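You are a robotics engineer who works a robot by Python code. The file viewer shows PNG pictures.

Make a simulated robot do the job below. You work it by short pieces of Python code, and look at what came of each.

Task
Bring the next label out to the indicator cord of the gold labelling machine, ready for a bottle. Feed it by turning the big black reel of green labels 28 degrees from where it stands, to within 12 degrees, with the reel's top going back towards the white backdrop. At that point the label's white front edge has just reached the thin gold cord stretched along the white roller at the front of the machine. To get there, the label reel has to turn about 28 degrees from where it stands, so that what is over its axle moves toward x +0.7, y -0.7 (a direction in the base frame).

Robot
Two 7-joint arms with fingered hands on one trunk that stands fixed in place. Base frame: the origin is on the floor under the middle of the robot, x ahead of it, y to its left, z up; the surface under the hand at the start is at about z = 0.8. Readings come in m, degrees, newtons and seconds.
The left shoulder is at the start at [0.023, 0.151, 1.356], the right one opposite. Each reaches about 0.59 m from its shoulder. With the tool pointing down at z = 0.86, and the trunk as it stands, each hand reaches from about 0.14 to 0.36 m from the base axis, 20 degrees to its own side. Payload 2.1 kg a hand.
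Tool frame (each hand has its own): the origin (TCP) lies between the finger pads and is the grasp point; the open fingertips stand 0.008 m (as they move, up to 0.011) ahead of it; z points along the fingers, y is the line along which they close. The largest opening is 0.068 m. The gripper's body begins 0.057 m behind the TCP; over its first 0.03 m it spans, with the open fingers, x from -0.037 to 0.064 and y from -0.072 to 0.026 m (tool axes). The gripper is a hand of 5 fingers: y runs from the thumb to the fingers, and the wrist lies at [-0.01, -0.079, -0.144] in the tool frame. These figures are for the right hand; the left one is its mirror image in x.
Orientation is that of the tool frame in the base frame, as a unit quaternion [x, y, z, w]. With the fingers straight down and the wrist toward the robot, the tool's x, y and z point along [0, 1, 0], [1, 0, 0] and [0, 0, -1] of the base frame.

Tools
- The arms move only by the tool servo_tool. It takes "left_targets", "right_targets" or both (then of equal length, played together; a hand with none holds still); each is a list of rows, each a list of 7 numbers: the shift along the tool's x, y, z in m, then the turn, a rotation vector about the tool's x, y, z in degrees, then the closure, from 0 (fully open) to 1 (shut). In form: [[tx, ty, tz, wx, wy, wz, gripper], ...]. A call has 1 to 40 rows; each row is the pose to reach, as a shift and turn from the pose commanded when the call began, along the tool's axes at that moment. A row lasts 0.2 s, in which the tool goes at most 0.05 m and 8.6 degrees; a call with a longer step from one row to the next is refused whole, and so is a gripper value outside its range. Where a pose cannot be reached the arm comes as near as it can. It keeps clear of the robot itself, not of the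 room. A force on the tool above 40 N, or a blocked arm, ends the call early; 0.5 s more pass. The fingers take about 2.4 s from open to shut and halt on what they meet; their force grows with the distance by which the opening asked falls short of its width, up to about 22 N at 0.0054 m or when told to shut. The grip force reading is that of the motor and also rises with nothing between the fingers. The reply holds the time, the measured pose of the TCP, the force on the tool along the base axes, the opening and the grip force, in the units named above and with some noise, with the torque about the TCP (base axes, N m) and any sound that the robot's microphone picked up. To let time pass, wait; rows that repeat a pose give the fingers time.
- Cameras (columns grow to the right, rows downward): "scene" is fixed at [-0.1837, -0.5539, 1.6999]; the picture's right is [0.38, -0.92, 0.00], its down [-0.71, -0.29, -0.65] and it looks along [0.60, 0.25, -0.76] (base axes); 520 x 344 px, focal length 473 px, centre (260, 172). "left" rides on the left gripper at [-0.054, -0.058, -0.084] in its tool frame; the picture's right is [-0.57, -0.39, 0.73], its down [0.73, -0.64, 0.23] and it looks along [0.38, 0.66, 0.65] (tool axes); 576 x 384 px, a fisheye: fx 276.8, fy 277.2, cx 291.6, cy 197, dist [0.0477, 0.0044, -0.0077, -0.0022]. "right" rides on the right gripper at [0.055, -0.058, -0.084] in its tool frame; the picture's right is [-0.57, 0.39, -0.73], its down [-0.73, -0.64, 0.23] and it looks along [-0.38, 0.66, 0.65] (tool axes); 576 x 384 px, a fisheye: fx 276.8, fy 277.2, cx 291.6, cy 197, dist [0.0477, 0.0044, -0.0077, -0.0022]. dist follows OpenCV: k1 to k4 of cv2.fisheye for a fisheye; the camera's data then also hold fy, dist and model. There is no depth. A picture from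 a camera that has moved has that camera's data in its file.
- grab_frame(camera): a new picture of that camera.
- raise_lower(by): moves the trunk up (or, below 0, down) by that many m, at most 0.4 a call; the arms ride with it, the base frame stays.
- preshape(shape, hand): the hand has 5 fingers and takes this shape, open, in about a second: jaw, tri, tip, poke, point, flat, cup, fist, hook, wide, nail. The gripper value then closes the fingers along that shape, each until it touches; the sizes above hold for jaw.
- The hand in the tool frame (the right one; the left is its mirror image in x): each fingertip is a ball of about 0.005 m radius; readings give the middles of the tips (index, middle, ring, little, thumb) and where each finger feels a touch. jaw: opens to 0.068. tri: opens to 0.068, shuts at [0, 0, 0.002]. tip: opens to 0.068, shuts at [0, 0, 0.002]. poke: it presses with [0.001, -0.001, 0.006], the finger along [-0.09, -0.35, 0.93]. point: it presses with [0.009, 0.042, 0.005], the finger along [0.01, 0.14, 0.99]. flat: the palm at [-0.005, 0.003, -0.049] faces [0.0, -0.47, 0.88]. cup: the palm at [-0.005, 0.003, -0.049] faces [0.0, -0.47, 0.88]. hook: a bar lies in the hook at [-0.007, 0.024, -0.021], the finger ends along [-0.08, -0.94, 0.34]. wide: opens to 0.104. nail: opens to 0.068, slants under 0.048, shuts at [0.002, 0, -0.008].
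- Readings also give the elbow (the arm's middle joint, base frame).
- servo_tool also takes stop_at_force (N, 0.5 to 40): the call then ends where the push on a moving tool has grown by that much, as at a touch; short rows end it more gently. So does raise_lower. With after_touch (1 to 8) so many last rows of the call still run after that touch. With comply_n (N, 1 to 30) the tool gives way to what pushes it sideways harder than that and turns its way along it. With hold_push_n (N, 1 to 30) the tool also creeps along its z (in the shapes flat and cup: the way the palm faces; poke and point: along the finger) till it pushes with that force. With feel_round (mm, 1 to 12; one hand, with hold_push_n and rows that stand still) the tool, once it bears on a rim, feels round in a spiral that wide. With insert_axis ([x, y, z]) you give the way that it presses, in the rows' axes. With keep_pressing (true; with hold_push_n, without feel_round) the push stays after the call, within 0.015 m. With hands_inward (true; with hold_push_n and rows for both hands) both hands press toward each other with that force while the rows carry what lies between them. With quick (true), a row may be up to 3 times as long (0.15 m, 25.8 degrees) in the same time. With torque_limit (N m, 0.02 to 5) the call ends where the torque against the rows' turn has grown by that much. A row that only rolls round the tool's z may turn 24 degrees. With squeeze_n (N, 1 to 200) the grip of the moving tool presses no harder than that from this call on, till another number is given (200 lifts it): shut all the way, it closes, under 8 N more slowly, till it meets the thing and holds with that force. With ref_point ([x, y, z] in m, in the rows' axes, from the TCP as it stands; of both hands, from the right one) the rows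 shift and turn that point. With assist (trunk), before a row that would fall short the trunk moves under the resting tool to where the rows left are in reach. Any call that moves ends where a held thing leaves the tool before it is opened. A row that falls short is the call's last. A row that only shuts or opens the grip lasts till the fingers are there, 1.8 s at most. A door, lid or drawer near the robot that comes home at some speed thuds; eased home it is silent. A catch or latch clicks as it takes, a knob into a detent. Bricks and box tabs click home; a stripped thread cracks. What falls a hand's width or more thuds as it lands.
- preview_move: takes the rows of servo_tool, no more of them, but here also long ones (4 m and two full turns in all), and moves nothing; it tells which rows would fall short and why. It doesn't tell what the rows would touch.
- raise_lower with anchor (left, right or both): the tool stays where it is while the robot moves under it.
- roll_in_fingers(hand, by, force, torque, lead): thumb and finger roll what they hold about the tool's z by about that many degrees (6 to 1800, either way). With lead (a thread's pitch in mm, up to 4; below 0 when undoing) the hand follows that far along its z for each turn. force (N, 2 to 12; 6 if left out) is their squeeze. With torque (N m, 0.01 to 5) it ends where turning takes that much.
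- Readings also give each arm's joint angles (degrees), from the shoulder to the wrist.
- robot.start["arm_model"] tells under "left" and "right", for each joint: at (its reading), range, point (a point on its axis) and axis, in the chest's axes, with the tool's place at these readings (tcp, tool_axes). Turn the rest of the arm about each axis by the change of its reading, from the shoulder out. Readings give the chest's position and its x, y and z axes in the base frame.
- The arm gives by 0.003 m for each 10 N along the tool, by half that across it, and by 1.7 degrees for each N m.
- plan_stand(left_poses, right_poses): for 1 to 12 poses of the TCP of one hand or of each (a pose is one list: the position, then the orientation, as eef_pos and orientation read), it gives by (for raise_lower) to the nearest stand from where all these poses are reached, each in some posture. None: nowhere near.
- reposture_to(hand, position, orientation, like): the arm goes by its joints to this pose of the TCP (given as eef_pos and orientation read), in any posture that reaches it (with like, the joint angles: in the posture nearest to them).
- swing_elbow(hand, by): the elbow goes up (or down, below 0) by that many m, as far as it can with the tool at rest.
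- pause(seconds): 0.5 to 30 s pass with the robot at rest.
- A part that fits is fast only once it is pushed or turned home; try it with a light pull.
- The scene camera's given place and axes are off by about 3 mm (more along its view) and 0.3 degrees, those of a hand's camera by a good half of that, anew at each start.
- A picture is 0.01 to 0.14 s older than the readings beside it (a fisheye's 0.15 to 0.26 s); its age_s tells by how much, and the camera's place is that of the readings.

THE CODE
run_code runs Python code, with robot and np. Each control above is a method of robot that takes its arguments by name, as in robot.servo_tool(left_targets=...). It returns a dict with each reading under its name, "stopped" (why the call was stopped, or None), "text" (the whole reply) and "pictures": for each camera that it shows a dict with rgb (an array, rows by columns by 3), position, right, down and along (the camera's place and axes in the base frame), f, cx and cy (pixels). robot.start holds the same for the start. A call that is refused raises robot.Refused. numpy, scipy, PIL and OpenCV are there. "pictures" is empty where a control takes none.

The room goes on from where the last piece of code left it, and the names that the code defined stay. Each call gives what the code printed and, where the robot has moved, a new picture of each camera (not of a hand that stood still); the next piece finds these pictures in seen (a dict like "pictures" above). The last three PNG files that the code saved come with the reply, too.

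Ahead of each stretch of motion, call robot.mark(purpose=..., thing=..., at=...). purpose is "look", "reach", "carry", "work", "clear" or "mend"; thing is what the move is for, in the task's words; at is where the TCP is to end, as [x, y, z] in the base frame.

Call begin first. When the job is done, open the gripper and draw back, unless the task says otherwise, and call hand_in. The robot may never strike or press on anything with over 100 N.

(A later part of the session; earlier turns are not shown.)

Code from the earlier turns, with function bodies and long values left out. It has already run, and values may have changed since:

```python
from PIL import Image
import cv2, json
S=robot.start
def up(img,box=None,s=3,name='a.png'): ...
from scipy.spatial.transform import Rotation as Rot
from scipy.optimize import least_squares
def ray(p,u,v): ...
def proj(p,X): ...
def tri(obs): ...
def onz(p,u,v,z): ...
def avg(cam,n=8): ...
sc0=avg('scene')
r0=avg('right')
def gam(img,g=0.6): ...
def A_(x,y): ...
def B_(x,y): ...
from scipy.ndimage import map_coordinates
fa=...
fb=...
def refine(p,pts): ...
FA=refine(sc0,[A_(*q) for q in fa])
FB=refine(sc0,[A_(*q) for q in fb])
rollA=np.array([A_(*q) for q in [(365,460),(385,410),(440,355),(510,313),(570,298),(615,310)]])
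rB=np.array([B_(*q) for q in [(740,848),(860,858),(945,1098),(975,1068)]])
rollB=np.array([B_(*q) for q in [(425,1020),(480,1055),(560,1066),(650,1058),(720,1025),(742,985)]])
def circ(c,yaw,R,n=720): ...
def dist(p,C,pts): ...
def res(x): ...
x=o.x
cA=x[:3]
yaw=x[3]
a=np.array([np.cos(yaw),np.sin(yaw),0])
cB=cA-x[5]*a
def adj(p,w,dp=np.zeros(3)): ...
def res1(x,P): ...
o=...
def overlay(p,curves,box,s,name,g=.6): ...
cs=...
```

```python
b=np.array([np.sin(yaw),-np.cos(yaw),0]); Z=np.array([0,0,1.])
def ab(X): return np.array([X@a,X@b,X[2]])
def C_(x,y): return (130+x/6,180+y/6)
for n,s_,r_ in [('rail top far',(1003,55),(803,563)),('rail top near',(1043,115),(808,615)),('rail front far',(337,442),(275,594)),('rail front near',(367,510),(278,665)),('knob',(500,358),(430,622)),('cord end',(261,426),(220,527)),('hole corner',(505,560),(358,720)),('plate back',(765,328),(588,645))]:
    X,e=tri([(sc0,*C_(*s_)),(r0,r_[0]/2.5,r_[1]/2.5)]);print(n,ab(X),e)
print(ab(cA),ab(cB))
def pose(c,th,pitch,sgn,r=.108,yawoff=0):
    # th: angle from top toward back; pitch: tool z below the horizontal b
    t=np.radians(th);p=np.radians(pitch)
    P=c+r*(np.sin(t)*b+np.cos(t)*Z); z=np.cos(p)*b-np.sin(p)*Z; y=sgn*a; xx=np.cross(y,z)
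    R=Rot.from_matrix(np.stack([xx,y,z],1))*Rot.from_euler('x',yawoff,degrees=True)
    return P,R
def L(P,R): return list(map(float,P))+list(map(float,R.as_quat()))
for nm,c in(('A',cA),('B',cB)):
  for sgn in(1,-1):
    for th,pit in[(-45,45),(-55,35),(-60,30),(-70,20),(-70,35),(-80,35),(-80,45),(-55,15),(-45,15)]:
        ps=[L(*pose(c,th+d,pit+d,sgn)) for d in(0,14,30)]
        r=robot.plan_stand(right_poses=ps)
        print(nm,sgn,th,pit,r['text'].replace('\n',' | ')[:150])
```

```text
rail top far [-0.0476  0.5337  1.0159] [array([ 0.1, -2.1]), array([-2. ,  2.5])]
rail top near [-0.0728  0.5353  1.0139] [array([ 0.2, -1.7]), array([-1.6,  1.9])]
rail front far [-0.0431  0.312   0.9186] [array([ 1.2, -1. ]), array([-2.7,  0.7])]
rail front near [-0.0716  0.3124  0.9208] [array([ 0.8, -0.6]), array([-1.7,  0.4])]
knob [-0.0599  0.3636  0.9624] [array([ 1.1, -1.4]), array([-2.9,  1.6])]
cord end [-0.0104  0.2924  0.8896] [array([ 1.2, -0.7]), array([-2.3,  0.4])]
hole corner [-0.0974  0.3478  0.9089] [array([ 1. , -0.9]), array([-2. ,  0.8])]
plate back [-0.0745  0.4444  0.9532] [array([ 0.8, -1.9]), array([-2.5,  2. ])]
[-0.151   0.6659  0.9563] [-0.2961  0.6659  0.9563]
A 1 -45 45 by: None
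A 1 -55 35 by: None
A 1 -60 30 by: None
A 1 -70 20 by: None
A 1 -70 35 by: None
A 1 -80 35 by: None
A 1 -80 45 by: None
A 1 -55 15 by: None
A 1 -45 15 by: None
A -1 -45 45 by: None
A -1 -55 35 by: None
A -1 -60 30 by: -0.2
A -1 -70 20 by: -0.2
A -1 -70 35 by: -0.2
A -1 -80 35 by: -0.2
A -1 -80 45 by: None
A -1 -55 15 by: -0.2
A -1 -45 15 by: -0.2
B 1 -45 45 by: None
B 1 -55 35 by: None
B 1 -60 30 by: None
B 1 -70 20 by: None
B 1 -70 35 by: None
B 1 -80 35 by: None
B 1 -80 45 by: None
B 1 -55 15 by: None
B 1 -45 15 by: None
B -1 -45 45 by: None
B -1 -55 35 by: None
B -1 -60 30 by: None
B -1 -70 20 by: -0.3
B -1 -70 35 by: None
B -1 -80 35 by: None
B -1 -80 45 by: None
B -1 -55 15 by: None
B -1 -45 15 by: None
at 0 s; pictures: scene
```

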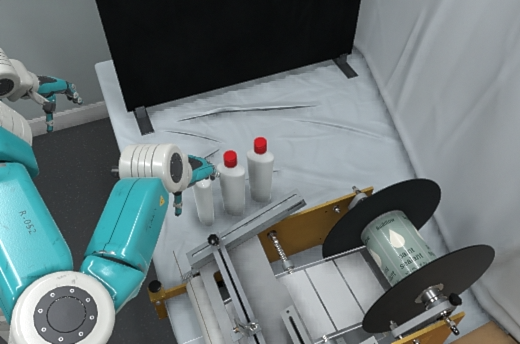

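```python
M=S['arm_model']['right']
def fk(q,chest=None,axes=None):
    chest=np.array(S['chest position']) if chest is None else np.array(chest); Cx=np.array(S['chest axes'] if axes is None else axes).T
    R=np.eye(3);t=np.zeros(3);pts=[]
    for i in range(7):
        ax=np.array(M['axis'][i]);ax/=np.linalg.norm(ax);p=np.array(M['point'][i]);pts.append(R@p+t)
        Ri=Rot.from_rotvec(ax*np.radians(q[i]-M['at'][i])).as_matrix()
        t=R@(p-Ri@p)+t;R=R@Ri
    return chest+Cx@(R@np.array(M['tcp'])+t),Rot.from_matrix(Cx@R@np.array(M['tool_axes']).T),np.array([chest+Cx@p for p in pts])
q0=np.array(M['at'])
for e in(2,10,20,30,40,50,60,90):
    q=q0.copy();q[3]=e;P,R,pts=fk(q);print(e,np.linalg.norm(pts[5]-pts[1]))
sh=fk(q0)[2][1];print(sh,ab(sh))
for th,pit in[(-60,30),(-55,25),(-55,20),(-50,20),(-50,15),(-45,15),(-45,20),(-40,10)]:
    for dz in(.15,.2):
        out=[]
        for d in(0,28):
            P,R=pose(cA,th+d,pit+d,-1);w=P+R.apply([-.01,-.079,-.144]);out.append((ab(w).round(3),round(np.linalg.norm(w-sh+Z*dz),3)))
        print(th,pit,dz,out)
def rows_from(P0,R0,poses,g):
    gs=g if hasattr(g,'__len__') else [g]*len(poses)
    return [list(map(float,R0.inv().apply(P-P0)))+list(map(float,(R0.inv()*R).as_rotvec(degrees=True)))+[float(gg)] for (P,R),gg in zip(poses,gs)]
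P0=np.array(S['right_eef_pos']);R0=Rot.from_quat(S['right_orientation'])
Pg,Rg=pose(cA,-52,20,-1)
print((R0.inv()*Rg).as_rotvec(degrees=True),np.degrees((R0.inv()*Rg).magnitude()))
Pp=Pg-Rg.apply([0,0,.06])+Z*.18
n=20
path=[(P0+(Pp-P0)*s,R0*Rot.from_rotvec((R0.inv()*Rg).as_rotvec()*s)) for s in np.linspace(0,1,n+1)[1:]]
path+=[(Pg+Z*.18,Rg)]+[(pose(cA,-52+d,20+d,-1)[0]+Z*.18,pose(cA,-52+d,20+d,-1)[1]) for d in(7,14,21,28,33)]
print(robot.preview_move(right_targets=rows_from(P0,R0,path,0))['text'])
```

```text
2 0.42081818693806305
10 0.4228175395754106
20 0.42242447214246415
30 0.4188217417480982
40 0.4120368899663045
50 0.4021217911560055
60 0.38915228301649774
90 0.3330228660660348
[ 0.0235 -0.1509  1.3561] [-0.0903  0.1232  1.3561]
-60 30 0.15 [(array([-0.072,  0.443,  1.074]), np.float64(0.346)), (array([-0.072,  0.524,  1.165]), np.float64(0.403))]
-60 30 0.2 [(array([-0.072,  0.443,  1.074]), np.float64(0.33)), (array([-0.072,  0.524,  1.165]), np.float64(0.401))]
-55 25 0.15 [(array([-0.072,  0.443,  1.07 ]), np.float64(0.348)), (array([-0.072,  0.522,  1.162]), np.float64(0.402))]
-55 25 0.2 [(array([-0.072,  0.443,  1.07 ]), np.float64(0.331)), (array([-0.072,  0.522,  1.162]), np.float64(0.4))]
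-55 20 0.15 [(array([-0.072,  0.439,  1.058]), np.float64(0.349)), (array([-0.072,  0.513,  1.153]), np.float64(0.394))]
-55 20 0.2 [(array([-0.072,  0.439,  1.058]), np.float64(0.331)), (array([-0.072,  0.513,  1.153]), np.float64(0.39))]
-50 20 0.15 [(array([-0.072,  0.444,  1.066]), np.float64(0.351)), (array([-0.072,  0.522,  1.157]), np.float64(0.402))]
-50 20 0.2 [(array([-0.072,  0.444,  1.066]), np.float64(0.334)), (array([-0.072,  0.522,  1.157]), np.float64(0.399))]
-50 15 0.15 [(array([-0.072,  0.442,  1.053]), np.float64(0.354)), (array([-0.072,  0.513,  1.147]), np.float64(0.395))]
-50 15 0.2 [(array([-0.072,  0.442,  1.053]), np.float64(0.335)), (array([-0.072,  0.513,  1.147]), np.float64(0.391))]
-45 15 0.15 [(array([-0.072,  0.448,  1.06 ]), np.float64(0.356)), (array([-0.072,  0.522,  1.151]), np.float64(0.403))]
-45 15 0.2 [(array([-0.072,  0.448,  1.06 ]), np.float64(0.339)), (array([-0.072,  0.522,  1.151]), np.float64(0.399))]
-45 20 0.15 [(array([-0.072,  0.451,  1.073]), np.float64(0.354)), (array([-0.072,  0.531,  1.16 ]), np.float64(0.41))]
-45 20 0.2 [(array([-0.072,  0.451,  1.073]), np.float64(0.339)), (array([-0.072,  0.531,  1.16 ]), np.float64(0.408))]
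-40 10 0.15 [(array([-0.072,  0.453,  1.054]), np.float64(0.364)), (array([-0.072,  0.524,  1.143]), np.float64(0.406))]
-40 10 0.2 [(array([-0.072,  0.453,  1.054]), np.float64(0.346)), (array([-0.072,  0.524,  1.143]), np.float64(0.401))]
[-80.0353  33.0909 114.2016] 143.3271357658959
every row is in reach
right fingertips at the last pose, as now bent (base frame): [[0.315, -0.58, 1.24], [0.308, -0.575, 1.233], [0.301, -0.568, 1.229], [0.291, -0.556, 1.232], [0.366, -0.523, 1.239]]
at 0 s; pictures: scene
```

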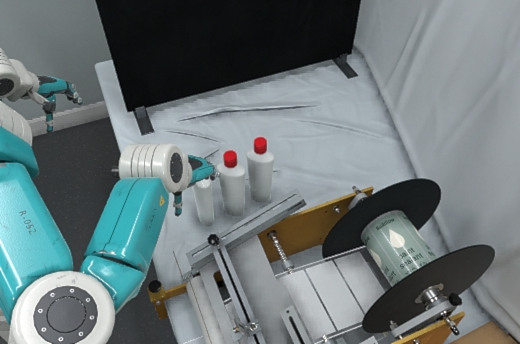

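```python
def ease(n,ramp=3):
    v=np.minimum(np.minimum(np.arange(1,n+1),np.arange(n,0,-1))/(ramp+.5),1.);return np.cumsum(v)/v.sum()
def line(P0,R0,P1,R1,n,ramp=3):
    w=(R0.inv()*R1).as_rotvec();return [(P0+(P1-P0)*s,R0*Rot.from_rotvec(w*s)) for s in ease(n,ramp)]
TH,PIT,DZ=-52,24,.14
Pg,Rg=pose(cA,TH,PIT,-1)
Pp=Pg-Rg.apply([0,0,.05])
path=line(P0,R0,Pp+Z*DZ,Rg,21)
test=path+[(pose(cA,TH+d,PIT+d,-1)[0]+Z*DZ,pose(cA,TH+d,PIT+d,-1)[1]) for d in(0,7,14,21,28,32)]
pv=robot.preview_move(right_targets=rows_from(P0,R0,test,0))['text'];print(pv)
if pv.startswith('every'):
    robot.mark(purpose='reach',thing='big black reel of green labels',at=list(map(float,Pg)))
    r=robot.servo_tool(right_targets=rows_from(P0,R0,path,.3*ease(21)))
    print(r['text']); r1=avg('right',5)
    overlay(r1,[circ(cA,yaw,.126,180),circ(cB,yaw,.127,180),cA+np.linspace(-.26,.12,100)[:,None]*a],(0,0,576,384),2.5,'a.png')
```

```text
every row is in reach
right fingertips at the last pose, as now bent (base frame): [[0.313, -0.579, 1.199], [0.307, -0.574, 1.192], [0.299, -0.566, 1.189], [0.29, -0.554, 1.193], [0.365, -0.522, 1.198]]
t: 5.3
left_eef_pos: [0.2535, -0.0053, 1.139]
left_orientation: [0.707, 0.707, 0.0, -0.002]
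left_contact_force: [-0.4, -0.1, 0.3]
left_ft_torque: [0.01, 0.0, -0.01]
left_grip_width: 0.0675
left_gripper_force: 0.0
left_shape: jaw
left_fingertips: [[-0.0041, 0.0381, 0.0012], [0.0068, 0.0391, 0.003], [0.0183, 0.0392, 0.0006], [0.0276, 0.0371, -0.0124], [-0.0001, -0.039, 0.001]]
left_joint angles: [11.5, -2.1, -46.8, 131.2, -22.0, -112.3, 34.5]
left_elbow: [0.0807, 0.1253, 1.1473]
right_eef_pos: [0.2721, -0.4823, 1.184]
right_orientation: [0.777, -0.318, 0.502, 0.207]
right_contact_force: [-0.6, 0.3, -0.2]
right_ft_torque: [-0.01, -0.03, 0.01]
right_grip_width: 0.0503
right_gripper_force: 0.1
right_shape: jaw
right_fingertips: [[0.0044, 0.0289, 0.0028], [-0.0074, 0.0294, 0.0031], [-0.0181, 0.0297, 0.0002], [-0.0287, 0.0297, -0.0093], [0.0001, -0.0295, 0.0025]]
right_joint angles: [12.5, 11.5, 39.0, 104.4, -45.2, -65.6, 116.4]
right_elbow: [0.0852, -0.2099, 1.1554]
right joints allow a turn about the tool's z of: [230.0, -160.0]
trunk travel left (down, up): [-0.595, 0.308]
chest position: [0.0068, -0.0024, 1.3572]
chest axes: [[0.9999, 0.0, -0.017], [0.0, 1.0, 0.0016], [0.017, -0.0016, 0.9999]]
at 5 s; pictures: scene, right, a.png
```

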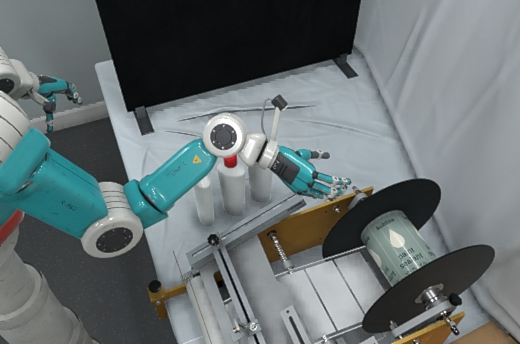

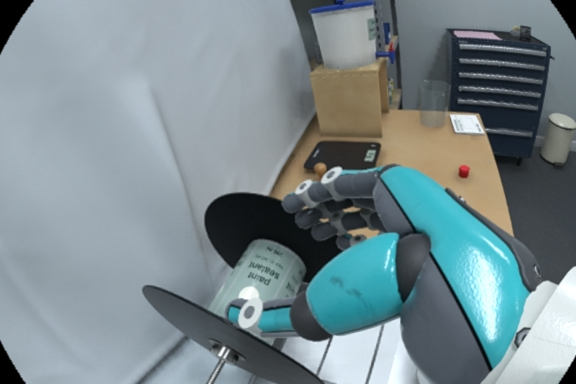

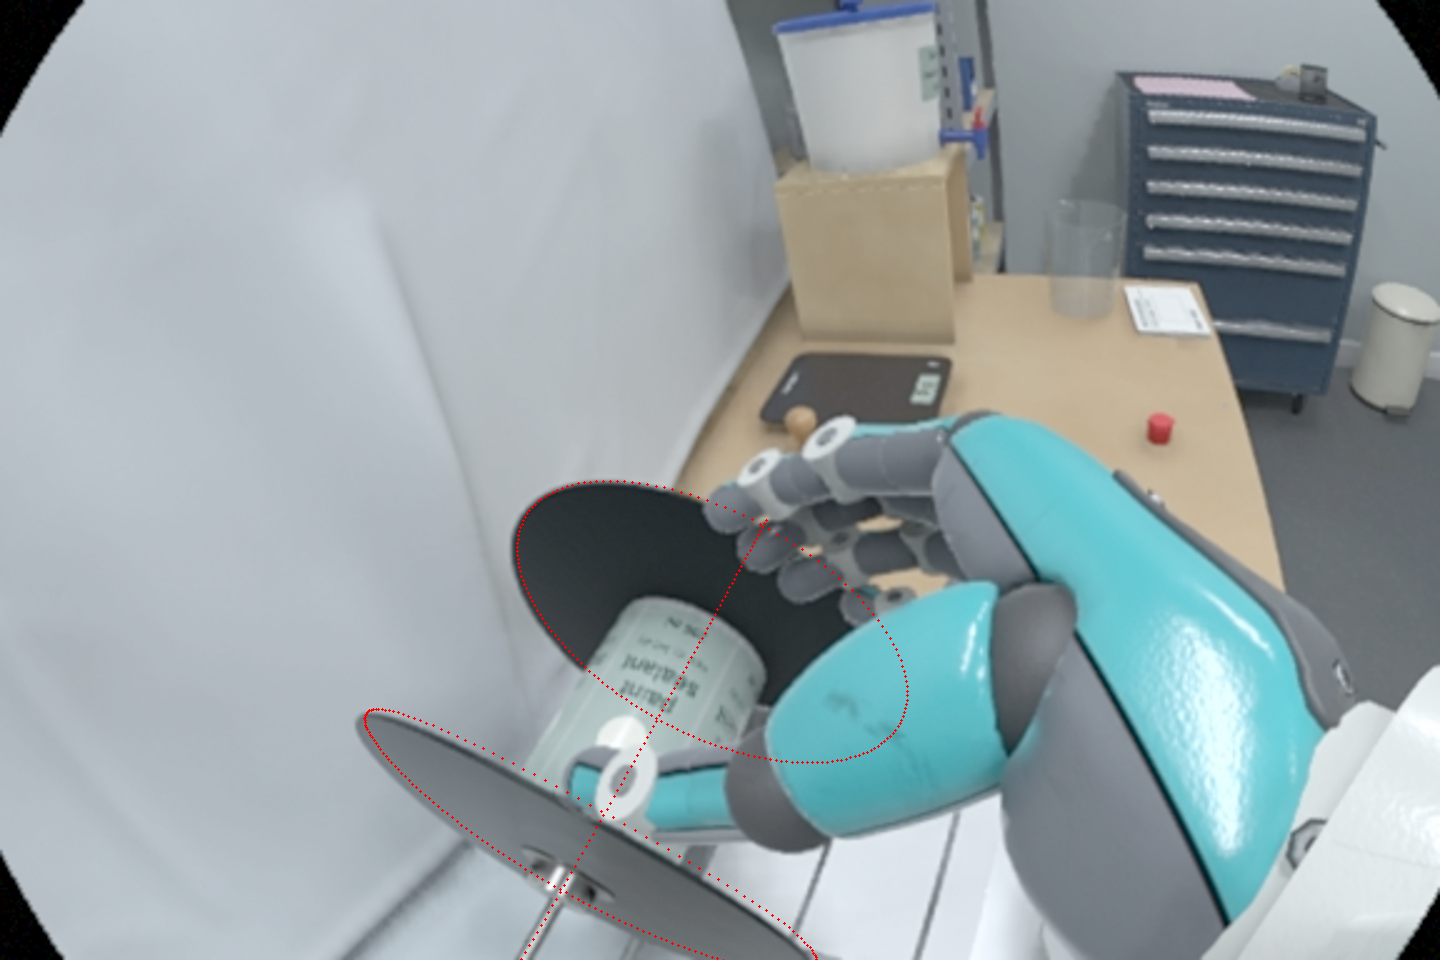

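```python
r=robot.raise_lower(by=-DZ);print(r['text'])
r2=avg('right',5);sc2=avg('scene',5)
overlay(r2,[circ(cA,yaw,.126,180),circ(cB,yaw,.127,180),cA+np.linspace(-.26,.12,100)[:,None]*a,Pg[None]],(0,0,576,384),2.5,'a.png')
up(sc2['rgb'],None,3,'b.png')
```

```text
t: 7.6
left_eef_pos: [0.2537, -0.005, 1.0]
left_orientation: [0.707, 0.707, 0.0, -0.002]
left_contact_force: [0.4, 0.2, -1.4]
left_ft_torque: [0.0, -0.01, 0.01]
left_grip_width: 0.0675
left_gripper_force: 0.1
left_shape: jaw
left_fingertips: [[-0.0041, 0.0381, 0.0012], [0.0068, 0.0391, 0.003], [0.0183, 0.0392, 0.0006], [0.0276, 0.0371, -0.0124], [-0.0001, -0.039, 0.001]]
left_joint angles: [14.5, -0.2, -49.6, 132.7, -21.0, -114.4, 37.7]
left_elbow: [0.0916, 0.1322, 1.0049]
right_eef_pos: [0.2702, -0.4827, 1.0449]
right_orientation: [0.777, -0.318, 0.502, 0.207]
right_contact_force: [0.8, -0.6, 0.5]
right_ft_torque: [-0.03, 0.04, -0.01]
right_grip_width: 0.0503
right_gripper_force: 0.1
right_shape: jaw
right_fingertips: [[0.0044, 0.0289, 0.0028], [-0.0074, 0.0294, 0.0031], [-0.0181, 0.0297, 0.0002], [-0.0287, 0.0297, -0.0093], [0.0001, -0.0295, 0.0025]]
right_joint angles: [33.6, -6.0, 61.9, 106.8, -49.4, -44.3, 90.9]
right_elbow: [0.1549, -0.1508, 1.0364]
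trunk travel left (down, up): [-0.455, 0.448]
chest position: [0.0135, -0.0016, 1.2152]
chest axes: [[0.9989, 0.0001, -0.0475], [0.0, 1.0, 0.0012], [0.0475, -0.0012, 0.9989]]
at 8 s; pictures: scene, right, left, a.png, b.png
```

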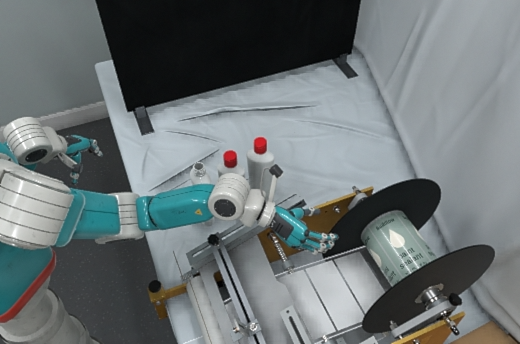

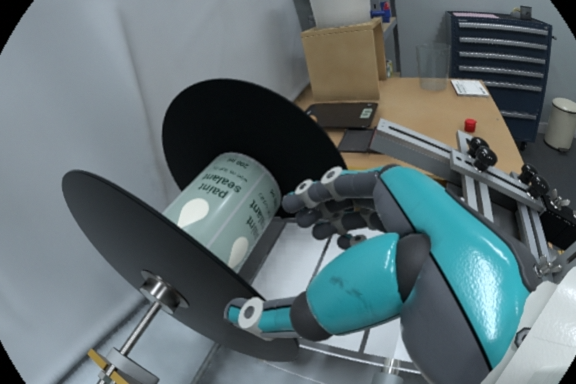

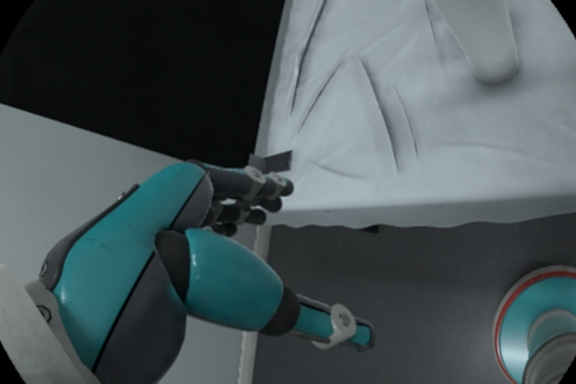

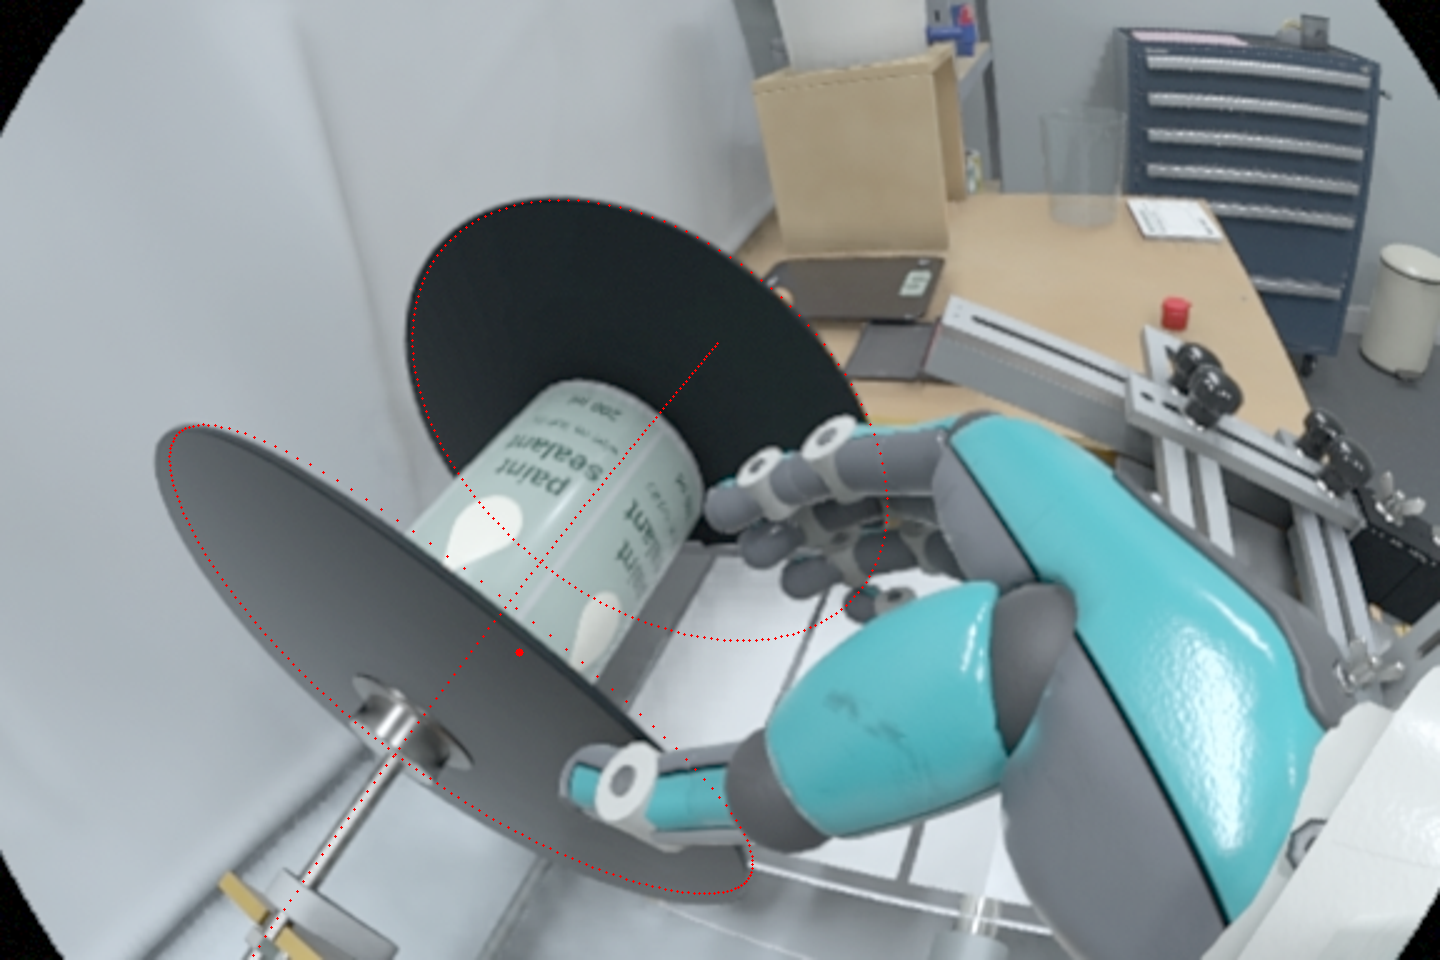

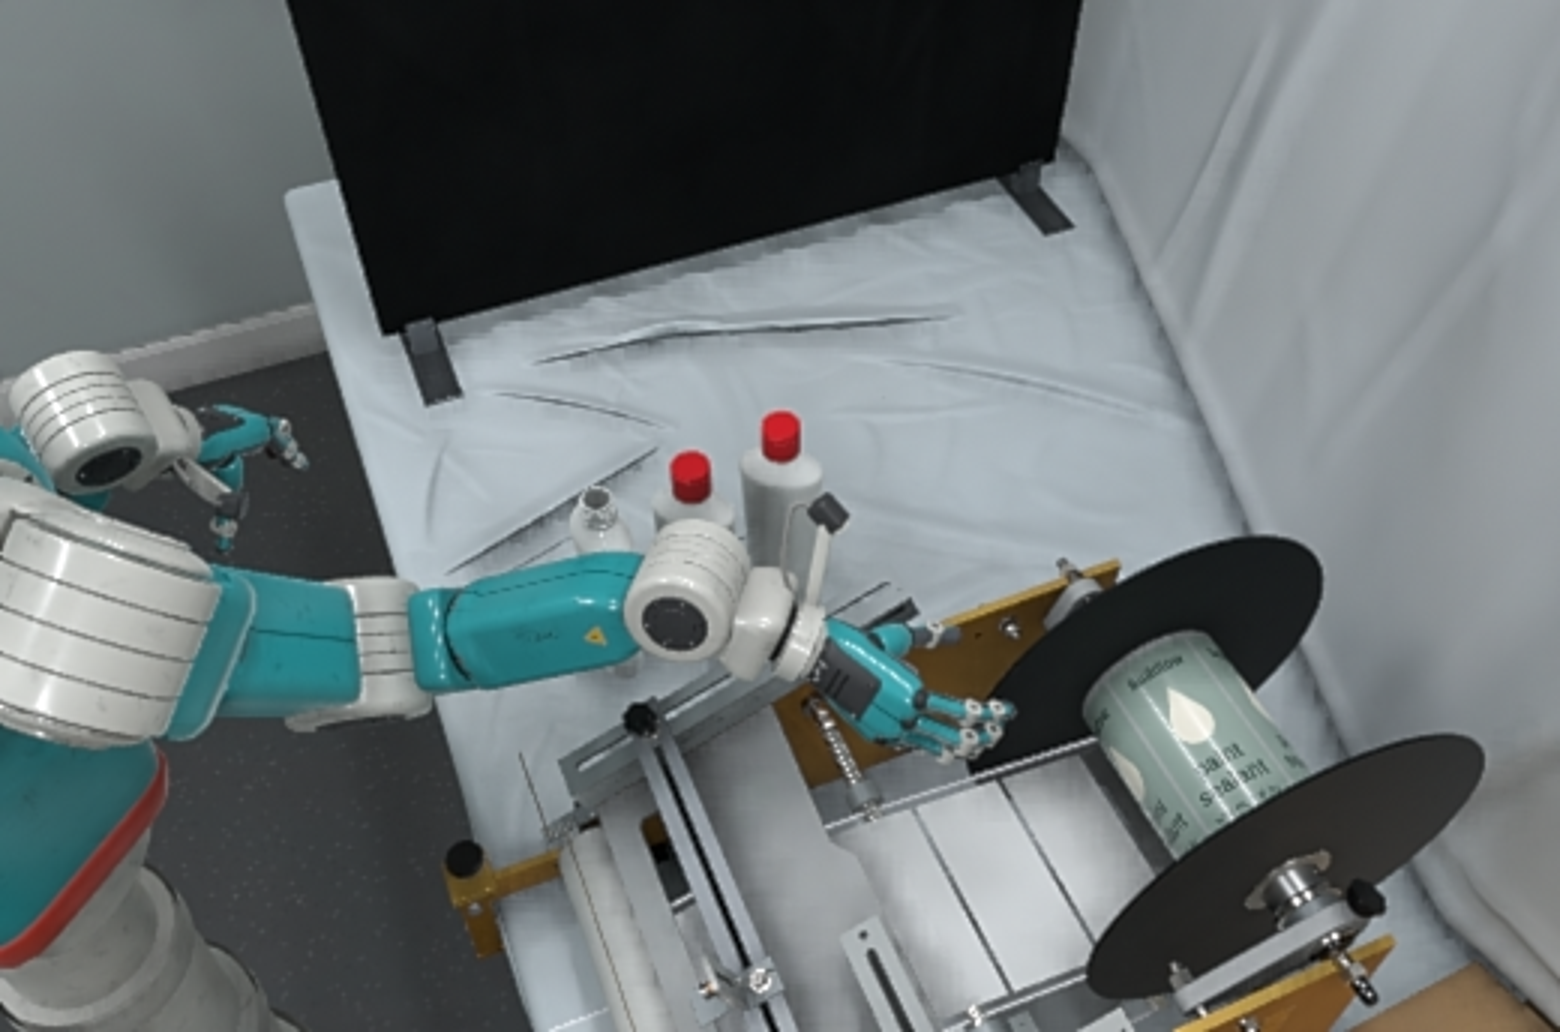

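```python
def edges(p,C,keep,w=6):
    U=proj(p,C);c=U.mean(0);g=p['rgb'].astype(float).mean(2);out=[]
    for i in range(1,len(U)-1):
        q=U[i]
        if not keep(*(q*2.5)):continue
        t=U[i+1]-U[i-1];n=np.array([t[1],-t[0]]);n/=np.linalg.norm(n)
        if n@(q-c)<0:n=-n
        s=np.arange(-w,w+.01,.1);P=q+s[:,None]*n
        v=map_coordinates(g,[P[:,1]-.5,P[:,0]-.5],order=3,mode='nearest');d=np.gradient(v)
        if d.max()>1.2: out.append(P[np.argmax(d)])
    return np.array(out)
E=[('r',r2,0,edges(r2,circ(cA,yaw,.126,120),lambda x,y:(x<550 and not(330<x<480 and y>680)) or y>860 or (x<640 and y<720))),
   ('r',r2,1,edges(r2,circ(cB,yaw,.127,90),lambda x,y:(y<450 and x<730))),
   ('r',r1,0,edges(r1,circ(cA,yaw,.126,90),lambda x,y:(x<550 and y<820) or(720<x<800 and y<945))),
   ('r',r1,1,edges(r1,circ(cB,yaw,.127,90),lambda x,y:(x<680 and y<630))),
   ('s',sc0,0,FA),('s',sc0,1,FB),('r',r0,1,rB)]
def cam(kind,p,x):
    Rm=np.stack([p['right'],p['down'],p['along']],1)
    v=x[7:13] if kind=='r' else x[13:19]
    return adj(p,Rm@v[:3],Rm@v[3:])
def sil(p,c,yw,R,pts,th=.003):
    aa=np.array([np.cos(yw),np.sin(yw),0]);o=[]
    for s in(-1,1):
        C=circ(c+s*th/2*aa,yw,R);sg=-np.sign(dist(p,C,proj(p,c))[0]);o.append(sg*dist(p,C,pts))
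    return np.minimum(*o)
def res2(x):
    c=x[:3];yw=x[3];aa=np.array([np.cos(yw),np.sin(yw),0])
    o=[(sil(cam(k,p,x),c-j*x[5]*aa,yw,x[4],pts)-x[6]*100)/.7 for k,p,j,pts in E]
    return np.concatenate(o+[x[7:10]/.004,x[10:13]/.0015,x[13:16]/.005,x[16:19]/.004])
o=least_squares(res2,np.r_[cA,yaw,.126,.145,0,np.zeros(12)],x_scale=.01,loss='soft_l1',diff_step=None)
X=o.x;print(X,np.degrees(X[3]),ab(X[:3]),np.std(o.fun[:-12])*.7,[len(e[3]) for e in E])
a2=np.array([np.cos(X[3]),np.sin(X[3]),0])
overlay(cam('r',r2,X),[circ(X[:3]+.0015*a2,X[3],X[4],180),circ(X[:3]-.0015*a2,X[3],X[4],180),circ(X[:3]-X[5]*a2,X[3],X[4],180),X[:3]+np.linspace(-.26,.12,100)[:,None]*a2],(0,0,576,384),2.5,'a.png')
Pn=np.array(r['right_eef_pos']);Rn=Rot.from_quat(r['right_orientation'])
tips=Pn+Rn.apply(r['right_fingertips'])
overlay(cam('r',r2,X),[tips],(180,140,420,360),5,'b.png')
overlay(cam('s',sc2,X),[tips],(260,170,380,280),8,'c.png')
```

```text
[ 0.3683 -0.5743  0.9592  0.7879  0.1269  0.1457 -0.0041 -0.0026  0.0022
 -0.0024 -0.0016 -0.0016  0.0003  0.007  -0.0017 -0.0014  0.0012  0.0001
 -0.0004] 45.14365407436867 [-0.1467  0.6663  0.9592] 0.306762148184037 [84, 31, 39, 26, 13, 15, 4]
at 8 s; pictures: a.png, b.png, c.png
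```

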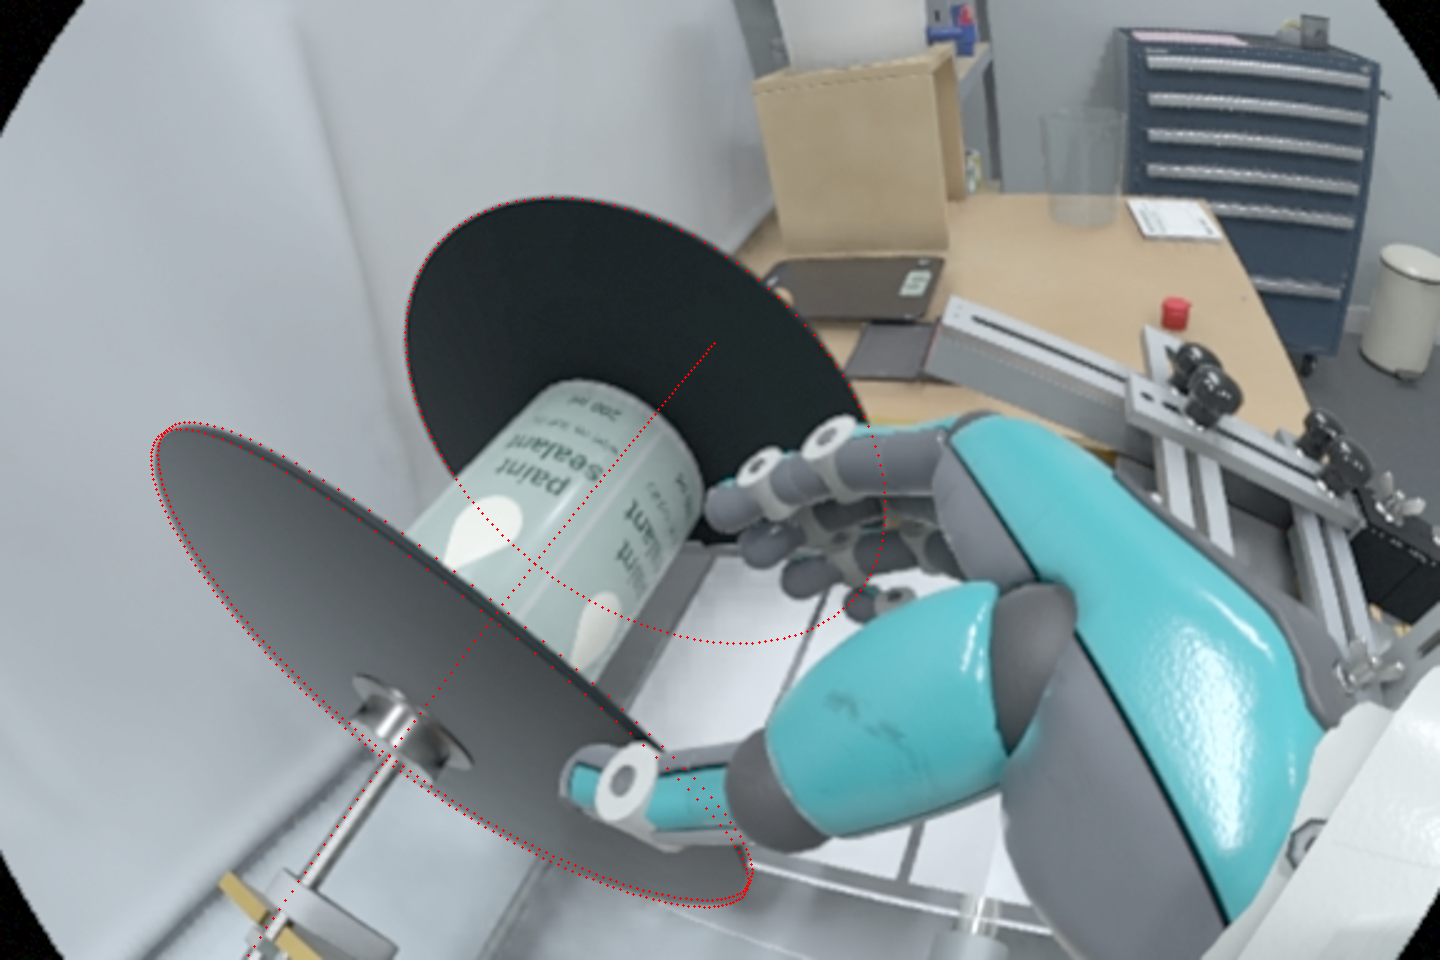

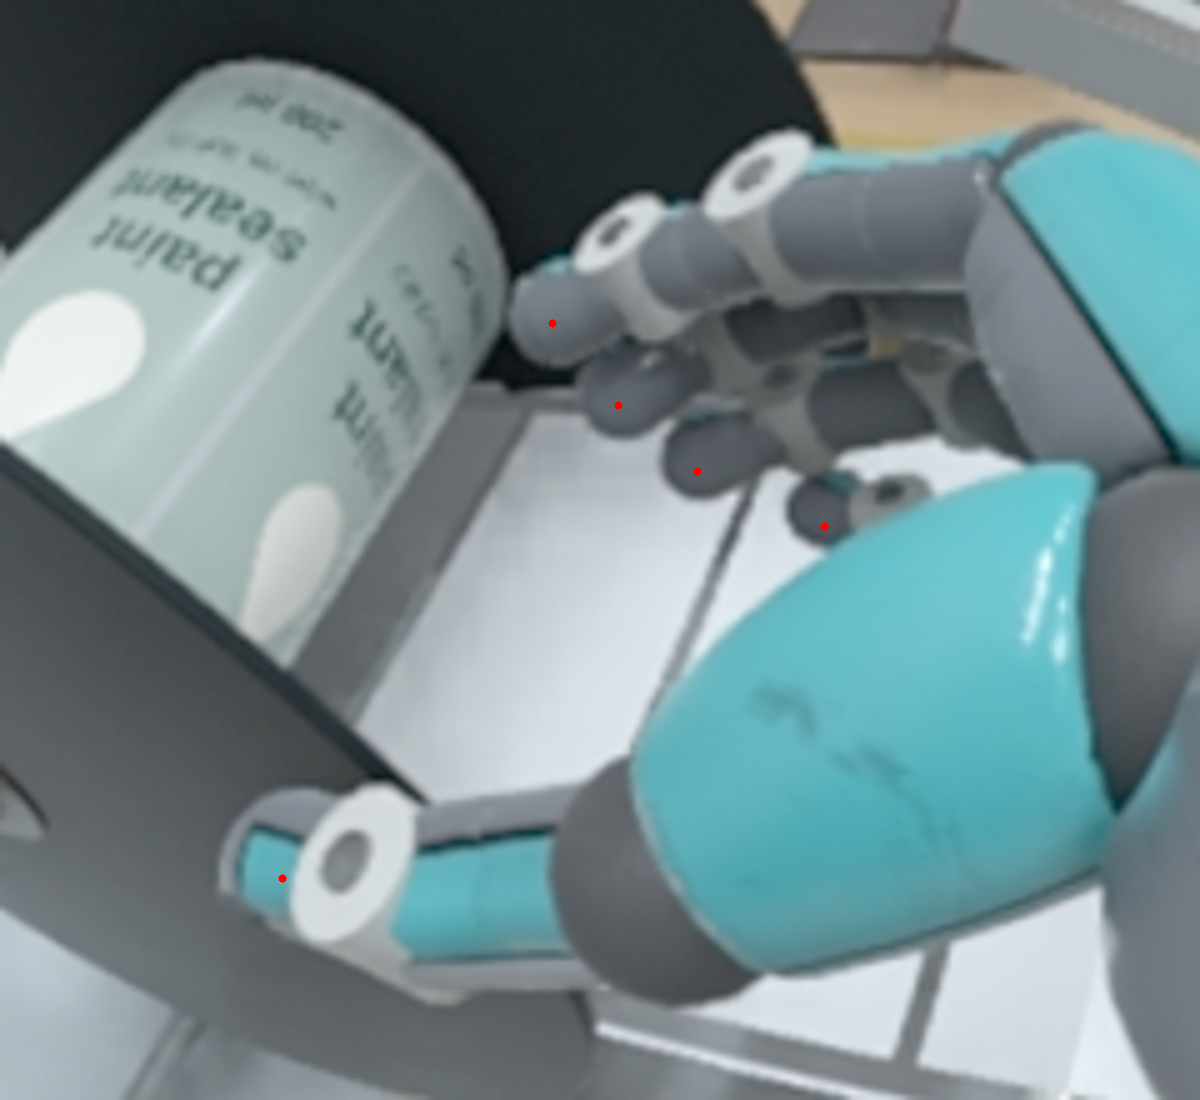

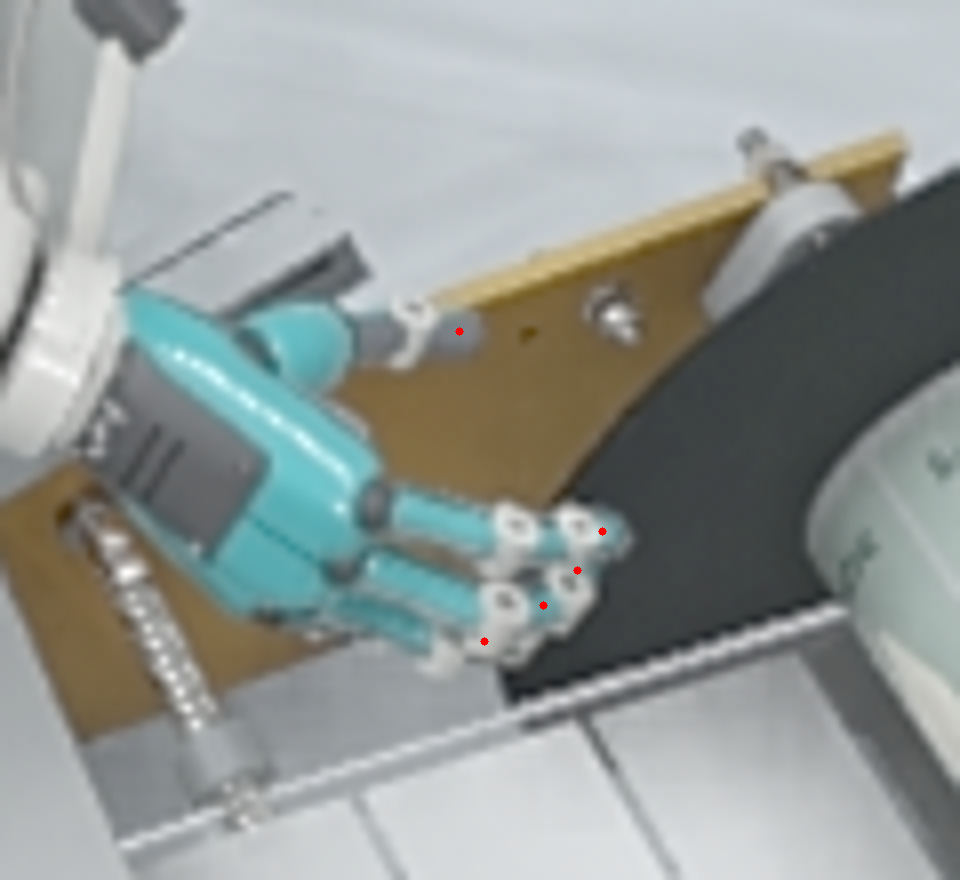

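```python
yaw=X[3];a=np.array([np.cos(yaw),np.sin(yaw),0]);b=np.array([np.sin(yaw),-np.cos(yaw),0]);cA=X[:3]-.0003*a
Pg,Rg=pose(cA,TH,PIT,-1,r=.110)
path=line(Pn,Rn,Pg,Rg,6,2)
pv=robot.preview_move(right_targets=rows_from(Pn,Rn,path+[pose(cA,TH+d,PIT+d,-1,r=.11) for d in(7,14,21,28,32)],.3))['text'];print(pv)
def brief(r):
    print('\n'.join(l for l in r['text'].split('\n') if not l.startswith(('left','chest','trunk'))));print('stopped',r['stopped'],'ab',ab(np.array(r['right_eef_pos'])-cA))
if pv.startswith('every'):
    robot.mark(purpose='reach',thing='big black reel of green labels',at=list(map(float,Pg)))
    r=robot.servo_tool(right_targets=rows_from(Pn,Rn,path,np.linspace(.37,.72,6)));brief(r)
    Pn=np.array(r['right_eef_pos']);Rn=Rot.from_quat(r['right_orientation'])
    if r['stopped'] is None and np.linalg.norm(r['right_contact_force'])<3 and abs((Pn-Pg)@a)<.003:
        r=robot.servo_tool(right_targets=[[0,0,0,0,0,0,1.]],squeeze_n=14);brief(r)
r3=avg('right',4);up(r3['rgb'],None,2.5,'a.png')
```

```text
every row is in reach
right fingertips at the last pose, as now bent (base frame): [[0.324, -0.572, 1.062], [0.318, -0.566, 1.056], [0.31, -0.558, 1.052], [0.3, -0.55, 1.054], [0.363, -0.529, 1.06]]
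t: 9.4
right_eef_pos: [0.3075, -0.5136, 1.0256]
right_orientation: [0.772, -0.321, 0.507, 0.208]
right_contact_force: [-0.3, 0.3, -0.5]
right_ft_torque: [-0.05, 0.01, 0.0]
right_grip_width: 0.02
right_gripper_force: 0.1
right_shape: jaw
right_fingertips: [[0.0043, 0.0123, 0.0024], [-0.0064, 0.0141, 0.0023], [-0.0181, 0.0135, -0.0002], [-0.0275, 0.0158, -0.0073], [0.0005, -0.0133, 0.0011]]
right_joint angles: [37.4, 3.3, 60.1, 85.5, -60.8, -39.4, 107.8]
right_elbow: [0.1649, -0.1845, 1.0432]
right joints allow a turn about the tool's z of: [220.0, -180.0]
stopped None ab [ 0.0004 -0.086   0.0664]
t: 10.7
right_eef_pos: [0.3074, -0.5137, 1.0255]
right_orientation: [0.773, -0.322, 0.505, 0.209]
right_contact_force: [1.5, 0.6, -0.4]
right_mean force: [-0.18, 0.08, -0.04]
right_ft_torque: [-0.04, 0.07, 0.02]
right_grip_width: 0.0001
right_gripper_force: 13.7
right_shape: jaw
right_fingertips: [[0.0045, 0.0025, 0.0017], [-0.0069, 0.0036, 0.0018], [-0.0172, 0.0031, 0.0005], [-0.0296, 0.0029, -0.0073], [0.0007, -0.0061, 0.0021]]
right_touch: [[0.0037, -0.0003, 0.0019], [-0.0071, 0.0003, 0.0018], [-0.0184, -0.0005, 0.0012], [-0.0288, -0.0005, -0.0074], [-0.0005, -0.0032, 0.0019]]
right_joint angles: [37.4, 3.3, 60.0, 85.4, -60.9, -39.4, 107.9]
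right_elbow: [0.1646, -0.1863, 1.0459]
right joints allow a turn about the tool's z of: [220.0, -180.0]
stopped None ab [ 0.0003 -0.086   0.0663]
at 11 s; pictures: scene, right, a.png
```

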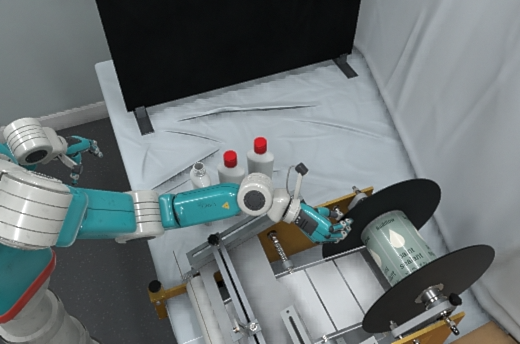

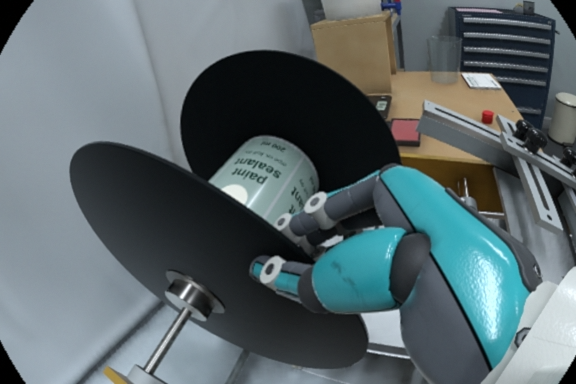

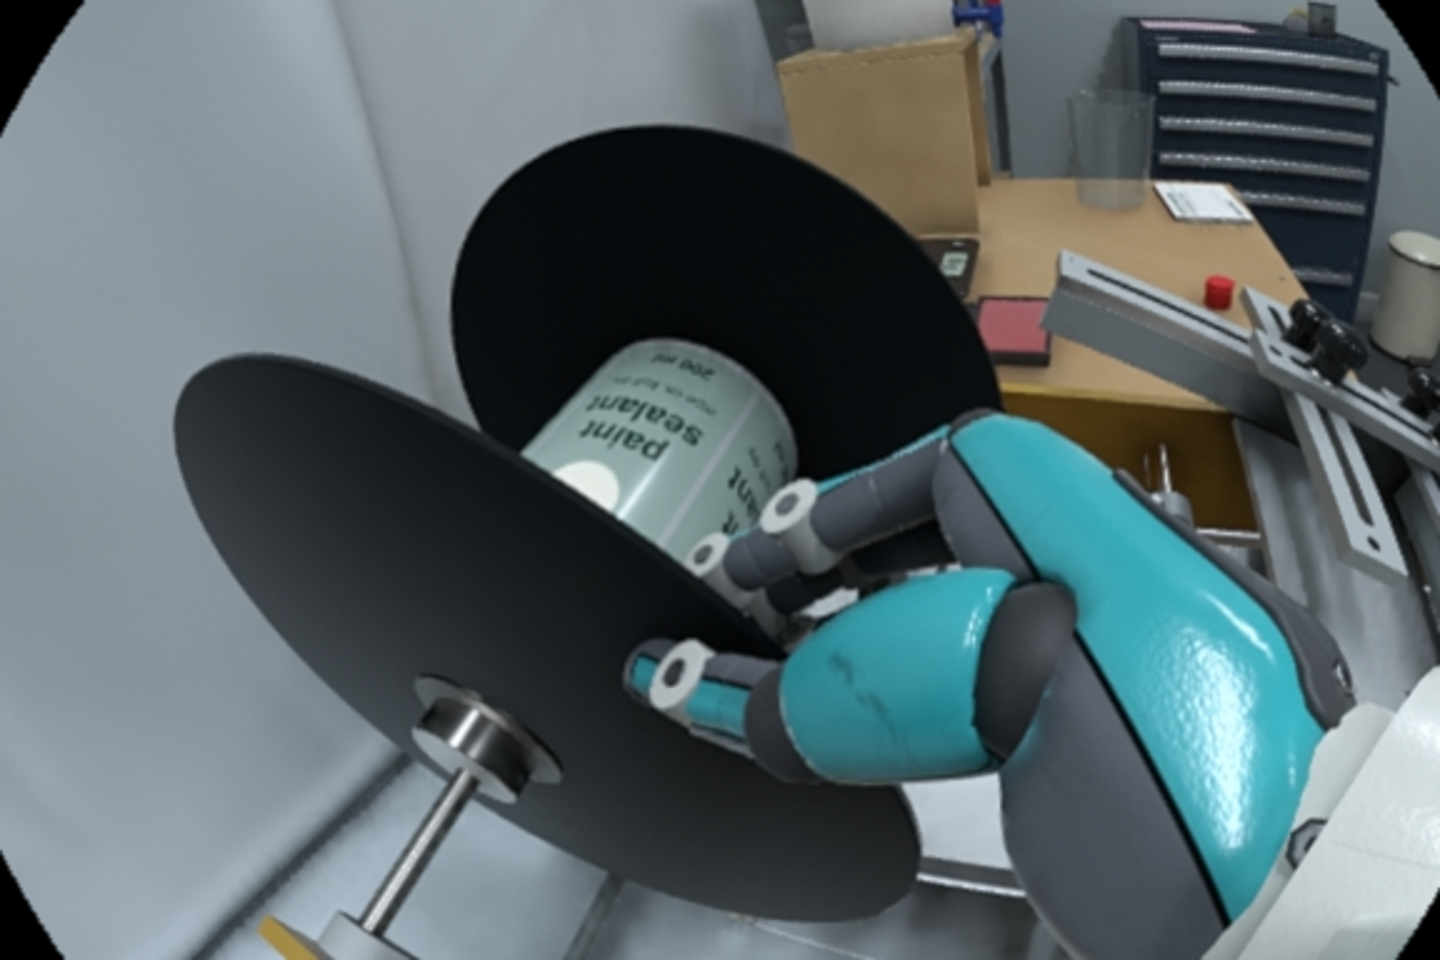

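```python
from scipy.ndimage import gaussian_filter
def unwrap(p,kind,ang,ss,rr=.0465):
    q=cam(kind,p,X);T,Sx=np.meshgrid(np.radians(ang),ss)
    P=cA-Sx[...,None]*a+rr*(np.sin(T)[...,None]*b+np.cos(T)[...,None]*Z)
    U=proj(q,P.reshape(-1,3));g=p['rgb'].astype(float)
    return np.stack([map_coordinates(g[...,c],[U[:,1]-.5,U[:,0]-.5],order=3,mode='nearest').reshape(T.shape) for c in range(3)],-1)
ANG=np.arange(-80,30.01,.5);SS=np.arange(.008,.09,.0005)
def turned(p,name=None):
    u0=unwrap(sc0,'s',ANG,SS);u1=unwrap(p,'s',ANG,SS)
    if name: up(np.clip(np.vstack([u0,u1]),0,255).astype(np.uint8),None,3,name)
    f=lambda u:(lambda g:g-gaussian_filter(g,20))(u[...,0])
    g0,g1=f(u0),f(u1);n=len(ANG);sc=[]
    for k in range(-40,101):
        A=g0[:,max(0,-k):n-max(0,k)];B=g1[:,max(0,k):n-max(0,-k)];sc.append((np.corrcoef(A.ravel(),B.ravel())[0,1],k*.5))
    return max(sc)
c0,d0=turned(avg('scene',4));print('before',c0,d0)
Pn=np.array(r['right_eef_pos']);Rn=Rot.from_quat(r['right_orientation'])
def arc(P,R,deg,n):
    out=[]
    for s in ease(n,2):
        Q=Rot.from_rotvec(a*np.radians(deg*s));out.append((cA+Q.apply(P-cA),Q*R))
    return out
path=arc(Pn,Rn,28-d0,10);rows=rows_from(Pn,Rn,path,1.)
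pv=robot.preview_move(right_targets=rows)['text'];print(pv)
if pv.startswith('every') and abs(d0)<4:
    robot.mark(purpose='work',thing='big black reel of green labels',at=list(map(float,path[-1][0])))
    r=robot.servo_tool(right_targets=rows,stop_at_force=18);brief(r)
    sc4=avg('scene',5);print('after',turned(sc4,'a.png'));up(sc4['rgb'],(130,150,520,344),4,'b.png')
    r4=avg('right',4);up(r4['rgb'],None,2.5,'c.png')
```

```text
before 0.9932423110075237 0.0
every row is in reach
right fingertips at the last pose, as now bent (base frame): [[0.337, -0.548, 1.06], [0.33, -0.543, 1.053], [0.325, -0.535, 1.047], [0.315, -0.526, 1.046], [0.341, -0.539, 1.057]]
t: 13.5
right_eef_pos: [0.3372, -0.5427, 1.0579]
right_orientation: [0.873, -0.362, 0.302, 0.126]
right_contact_force: [-0.2, 2.3, -0.7]
right_ft_torque: [-0.05, 0.07, 0.13]
right_grip_width: 0.0001
right_gripper_force: 13.8
right_shape: jaw
right_fingertips: [[0.0012, 0.0029, 0.001], [-0.0071, 0.0033, 0.0022], [-0.0172, 0.0031, 0.0005], [-0.0286, 0.0026, -0.0077], [-0.0008, -0.0051, 0.0015]]
right_touch: [[0.001, 0.0014, 0.0014], [-0.0058, 0.0006, 0.002], [-0.0183, -0.0004, 0.0011], [-0.0286, 0.0001, -0.0084], [-0.0015, -0.0024, 0.0022]]
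right_joint angles: [62.4, 22.3, 53.7, 54.9, -68.0, -64.4, 91.7]
right_elbow: [0.2056, -0.2539, 1.1318]
right joints allow a turn about the tool's z of: [20.0, -160.0]
stopped None ab [ 0.0008 -0.0444  0.0987]
after (np.float64(0.6676939428094658), 27.5)
at 13 s; pictures: scene, right, a.png, b.png, c.png
```

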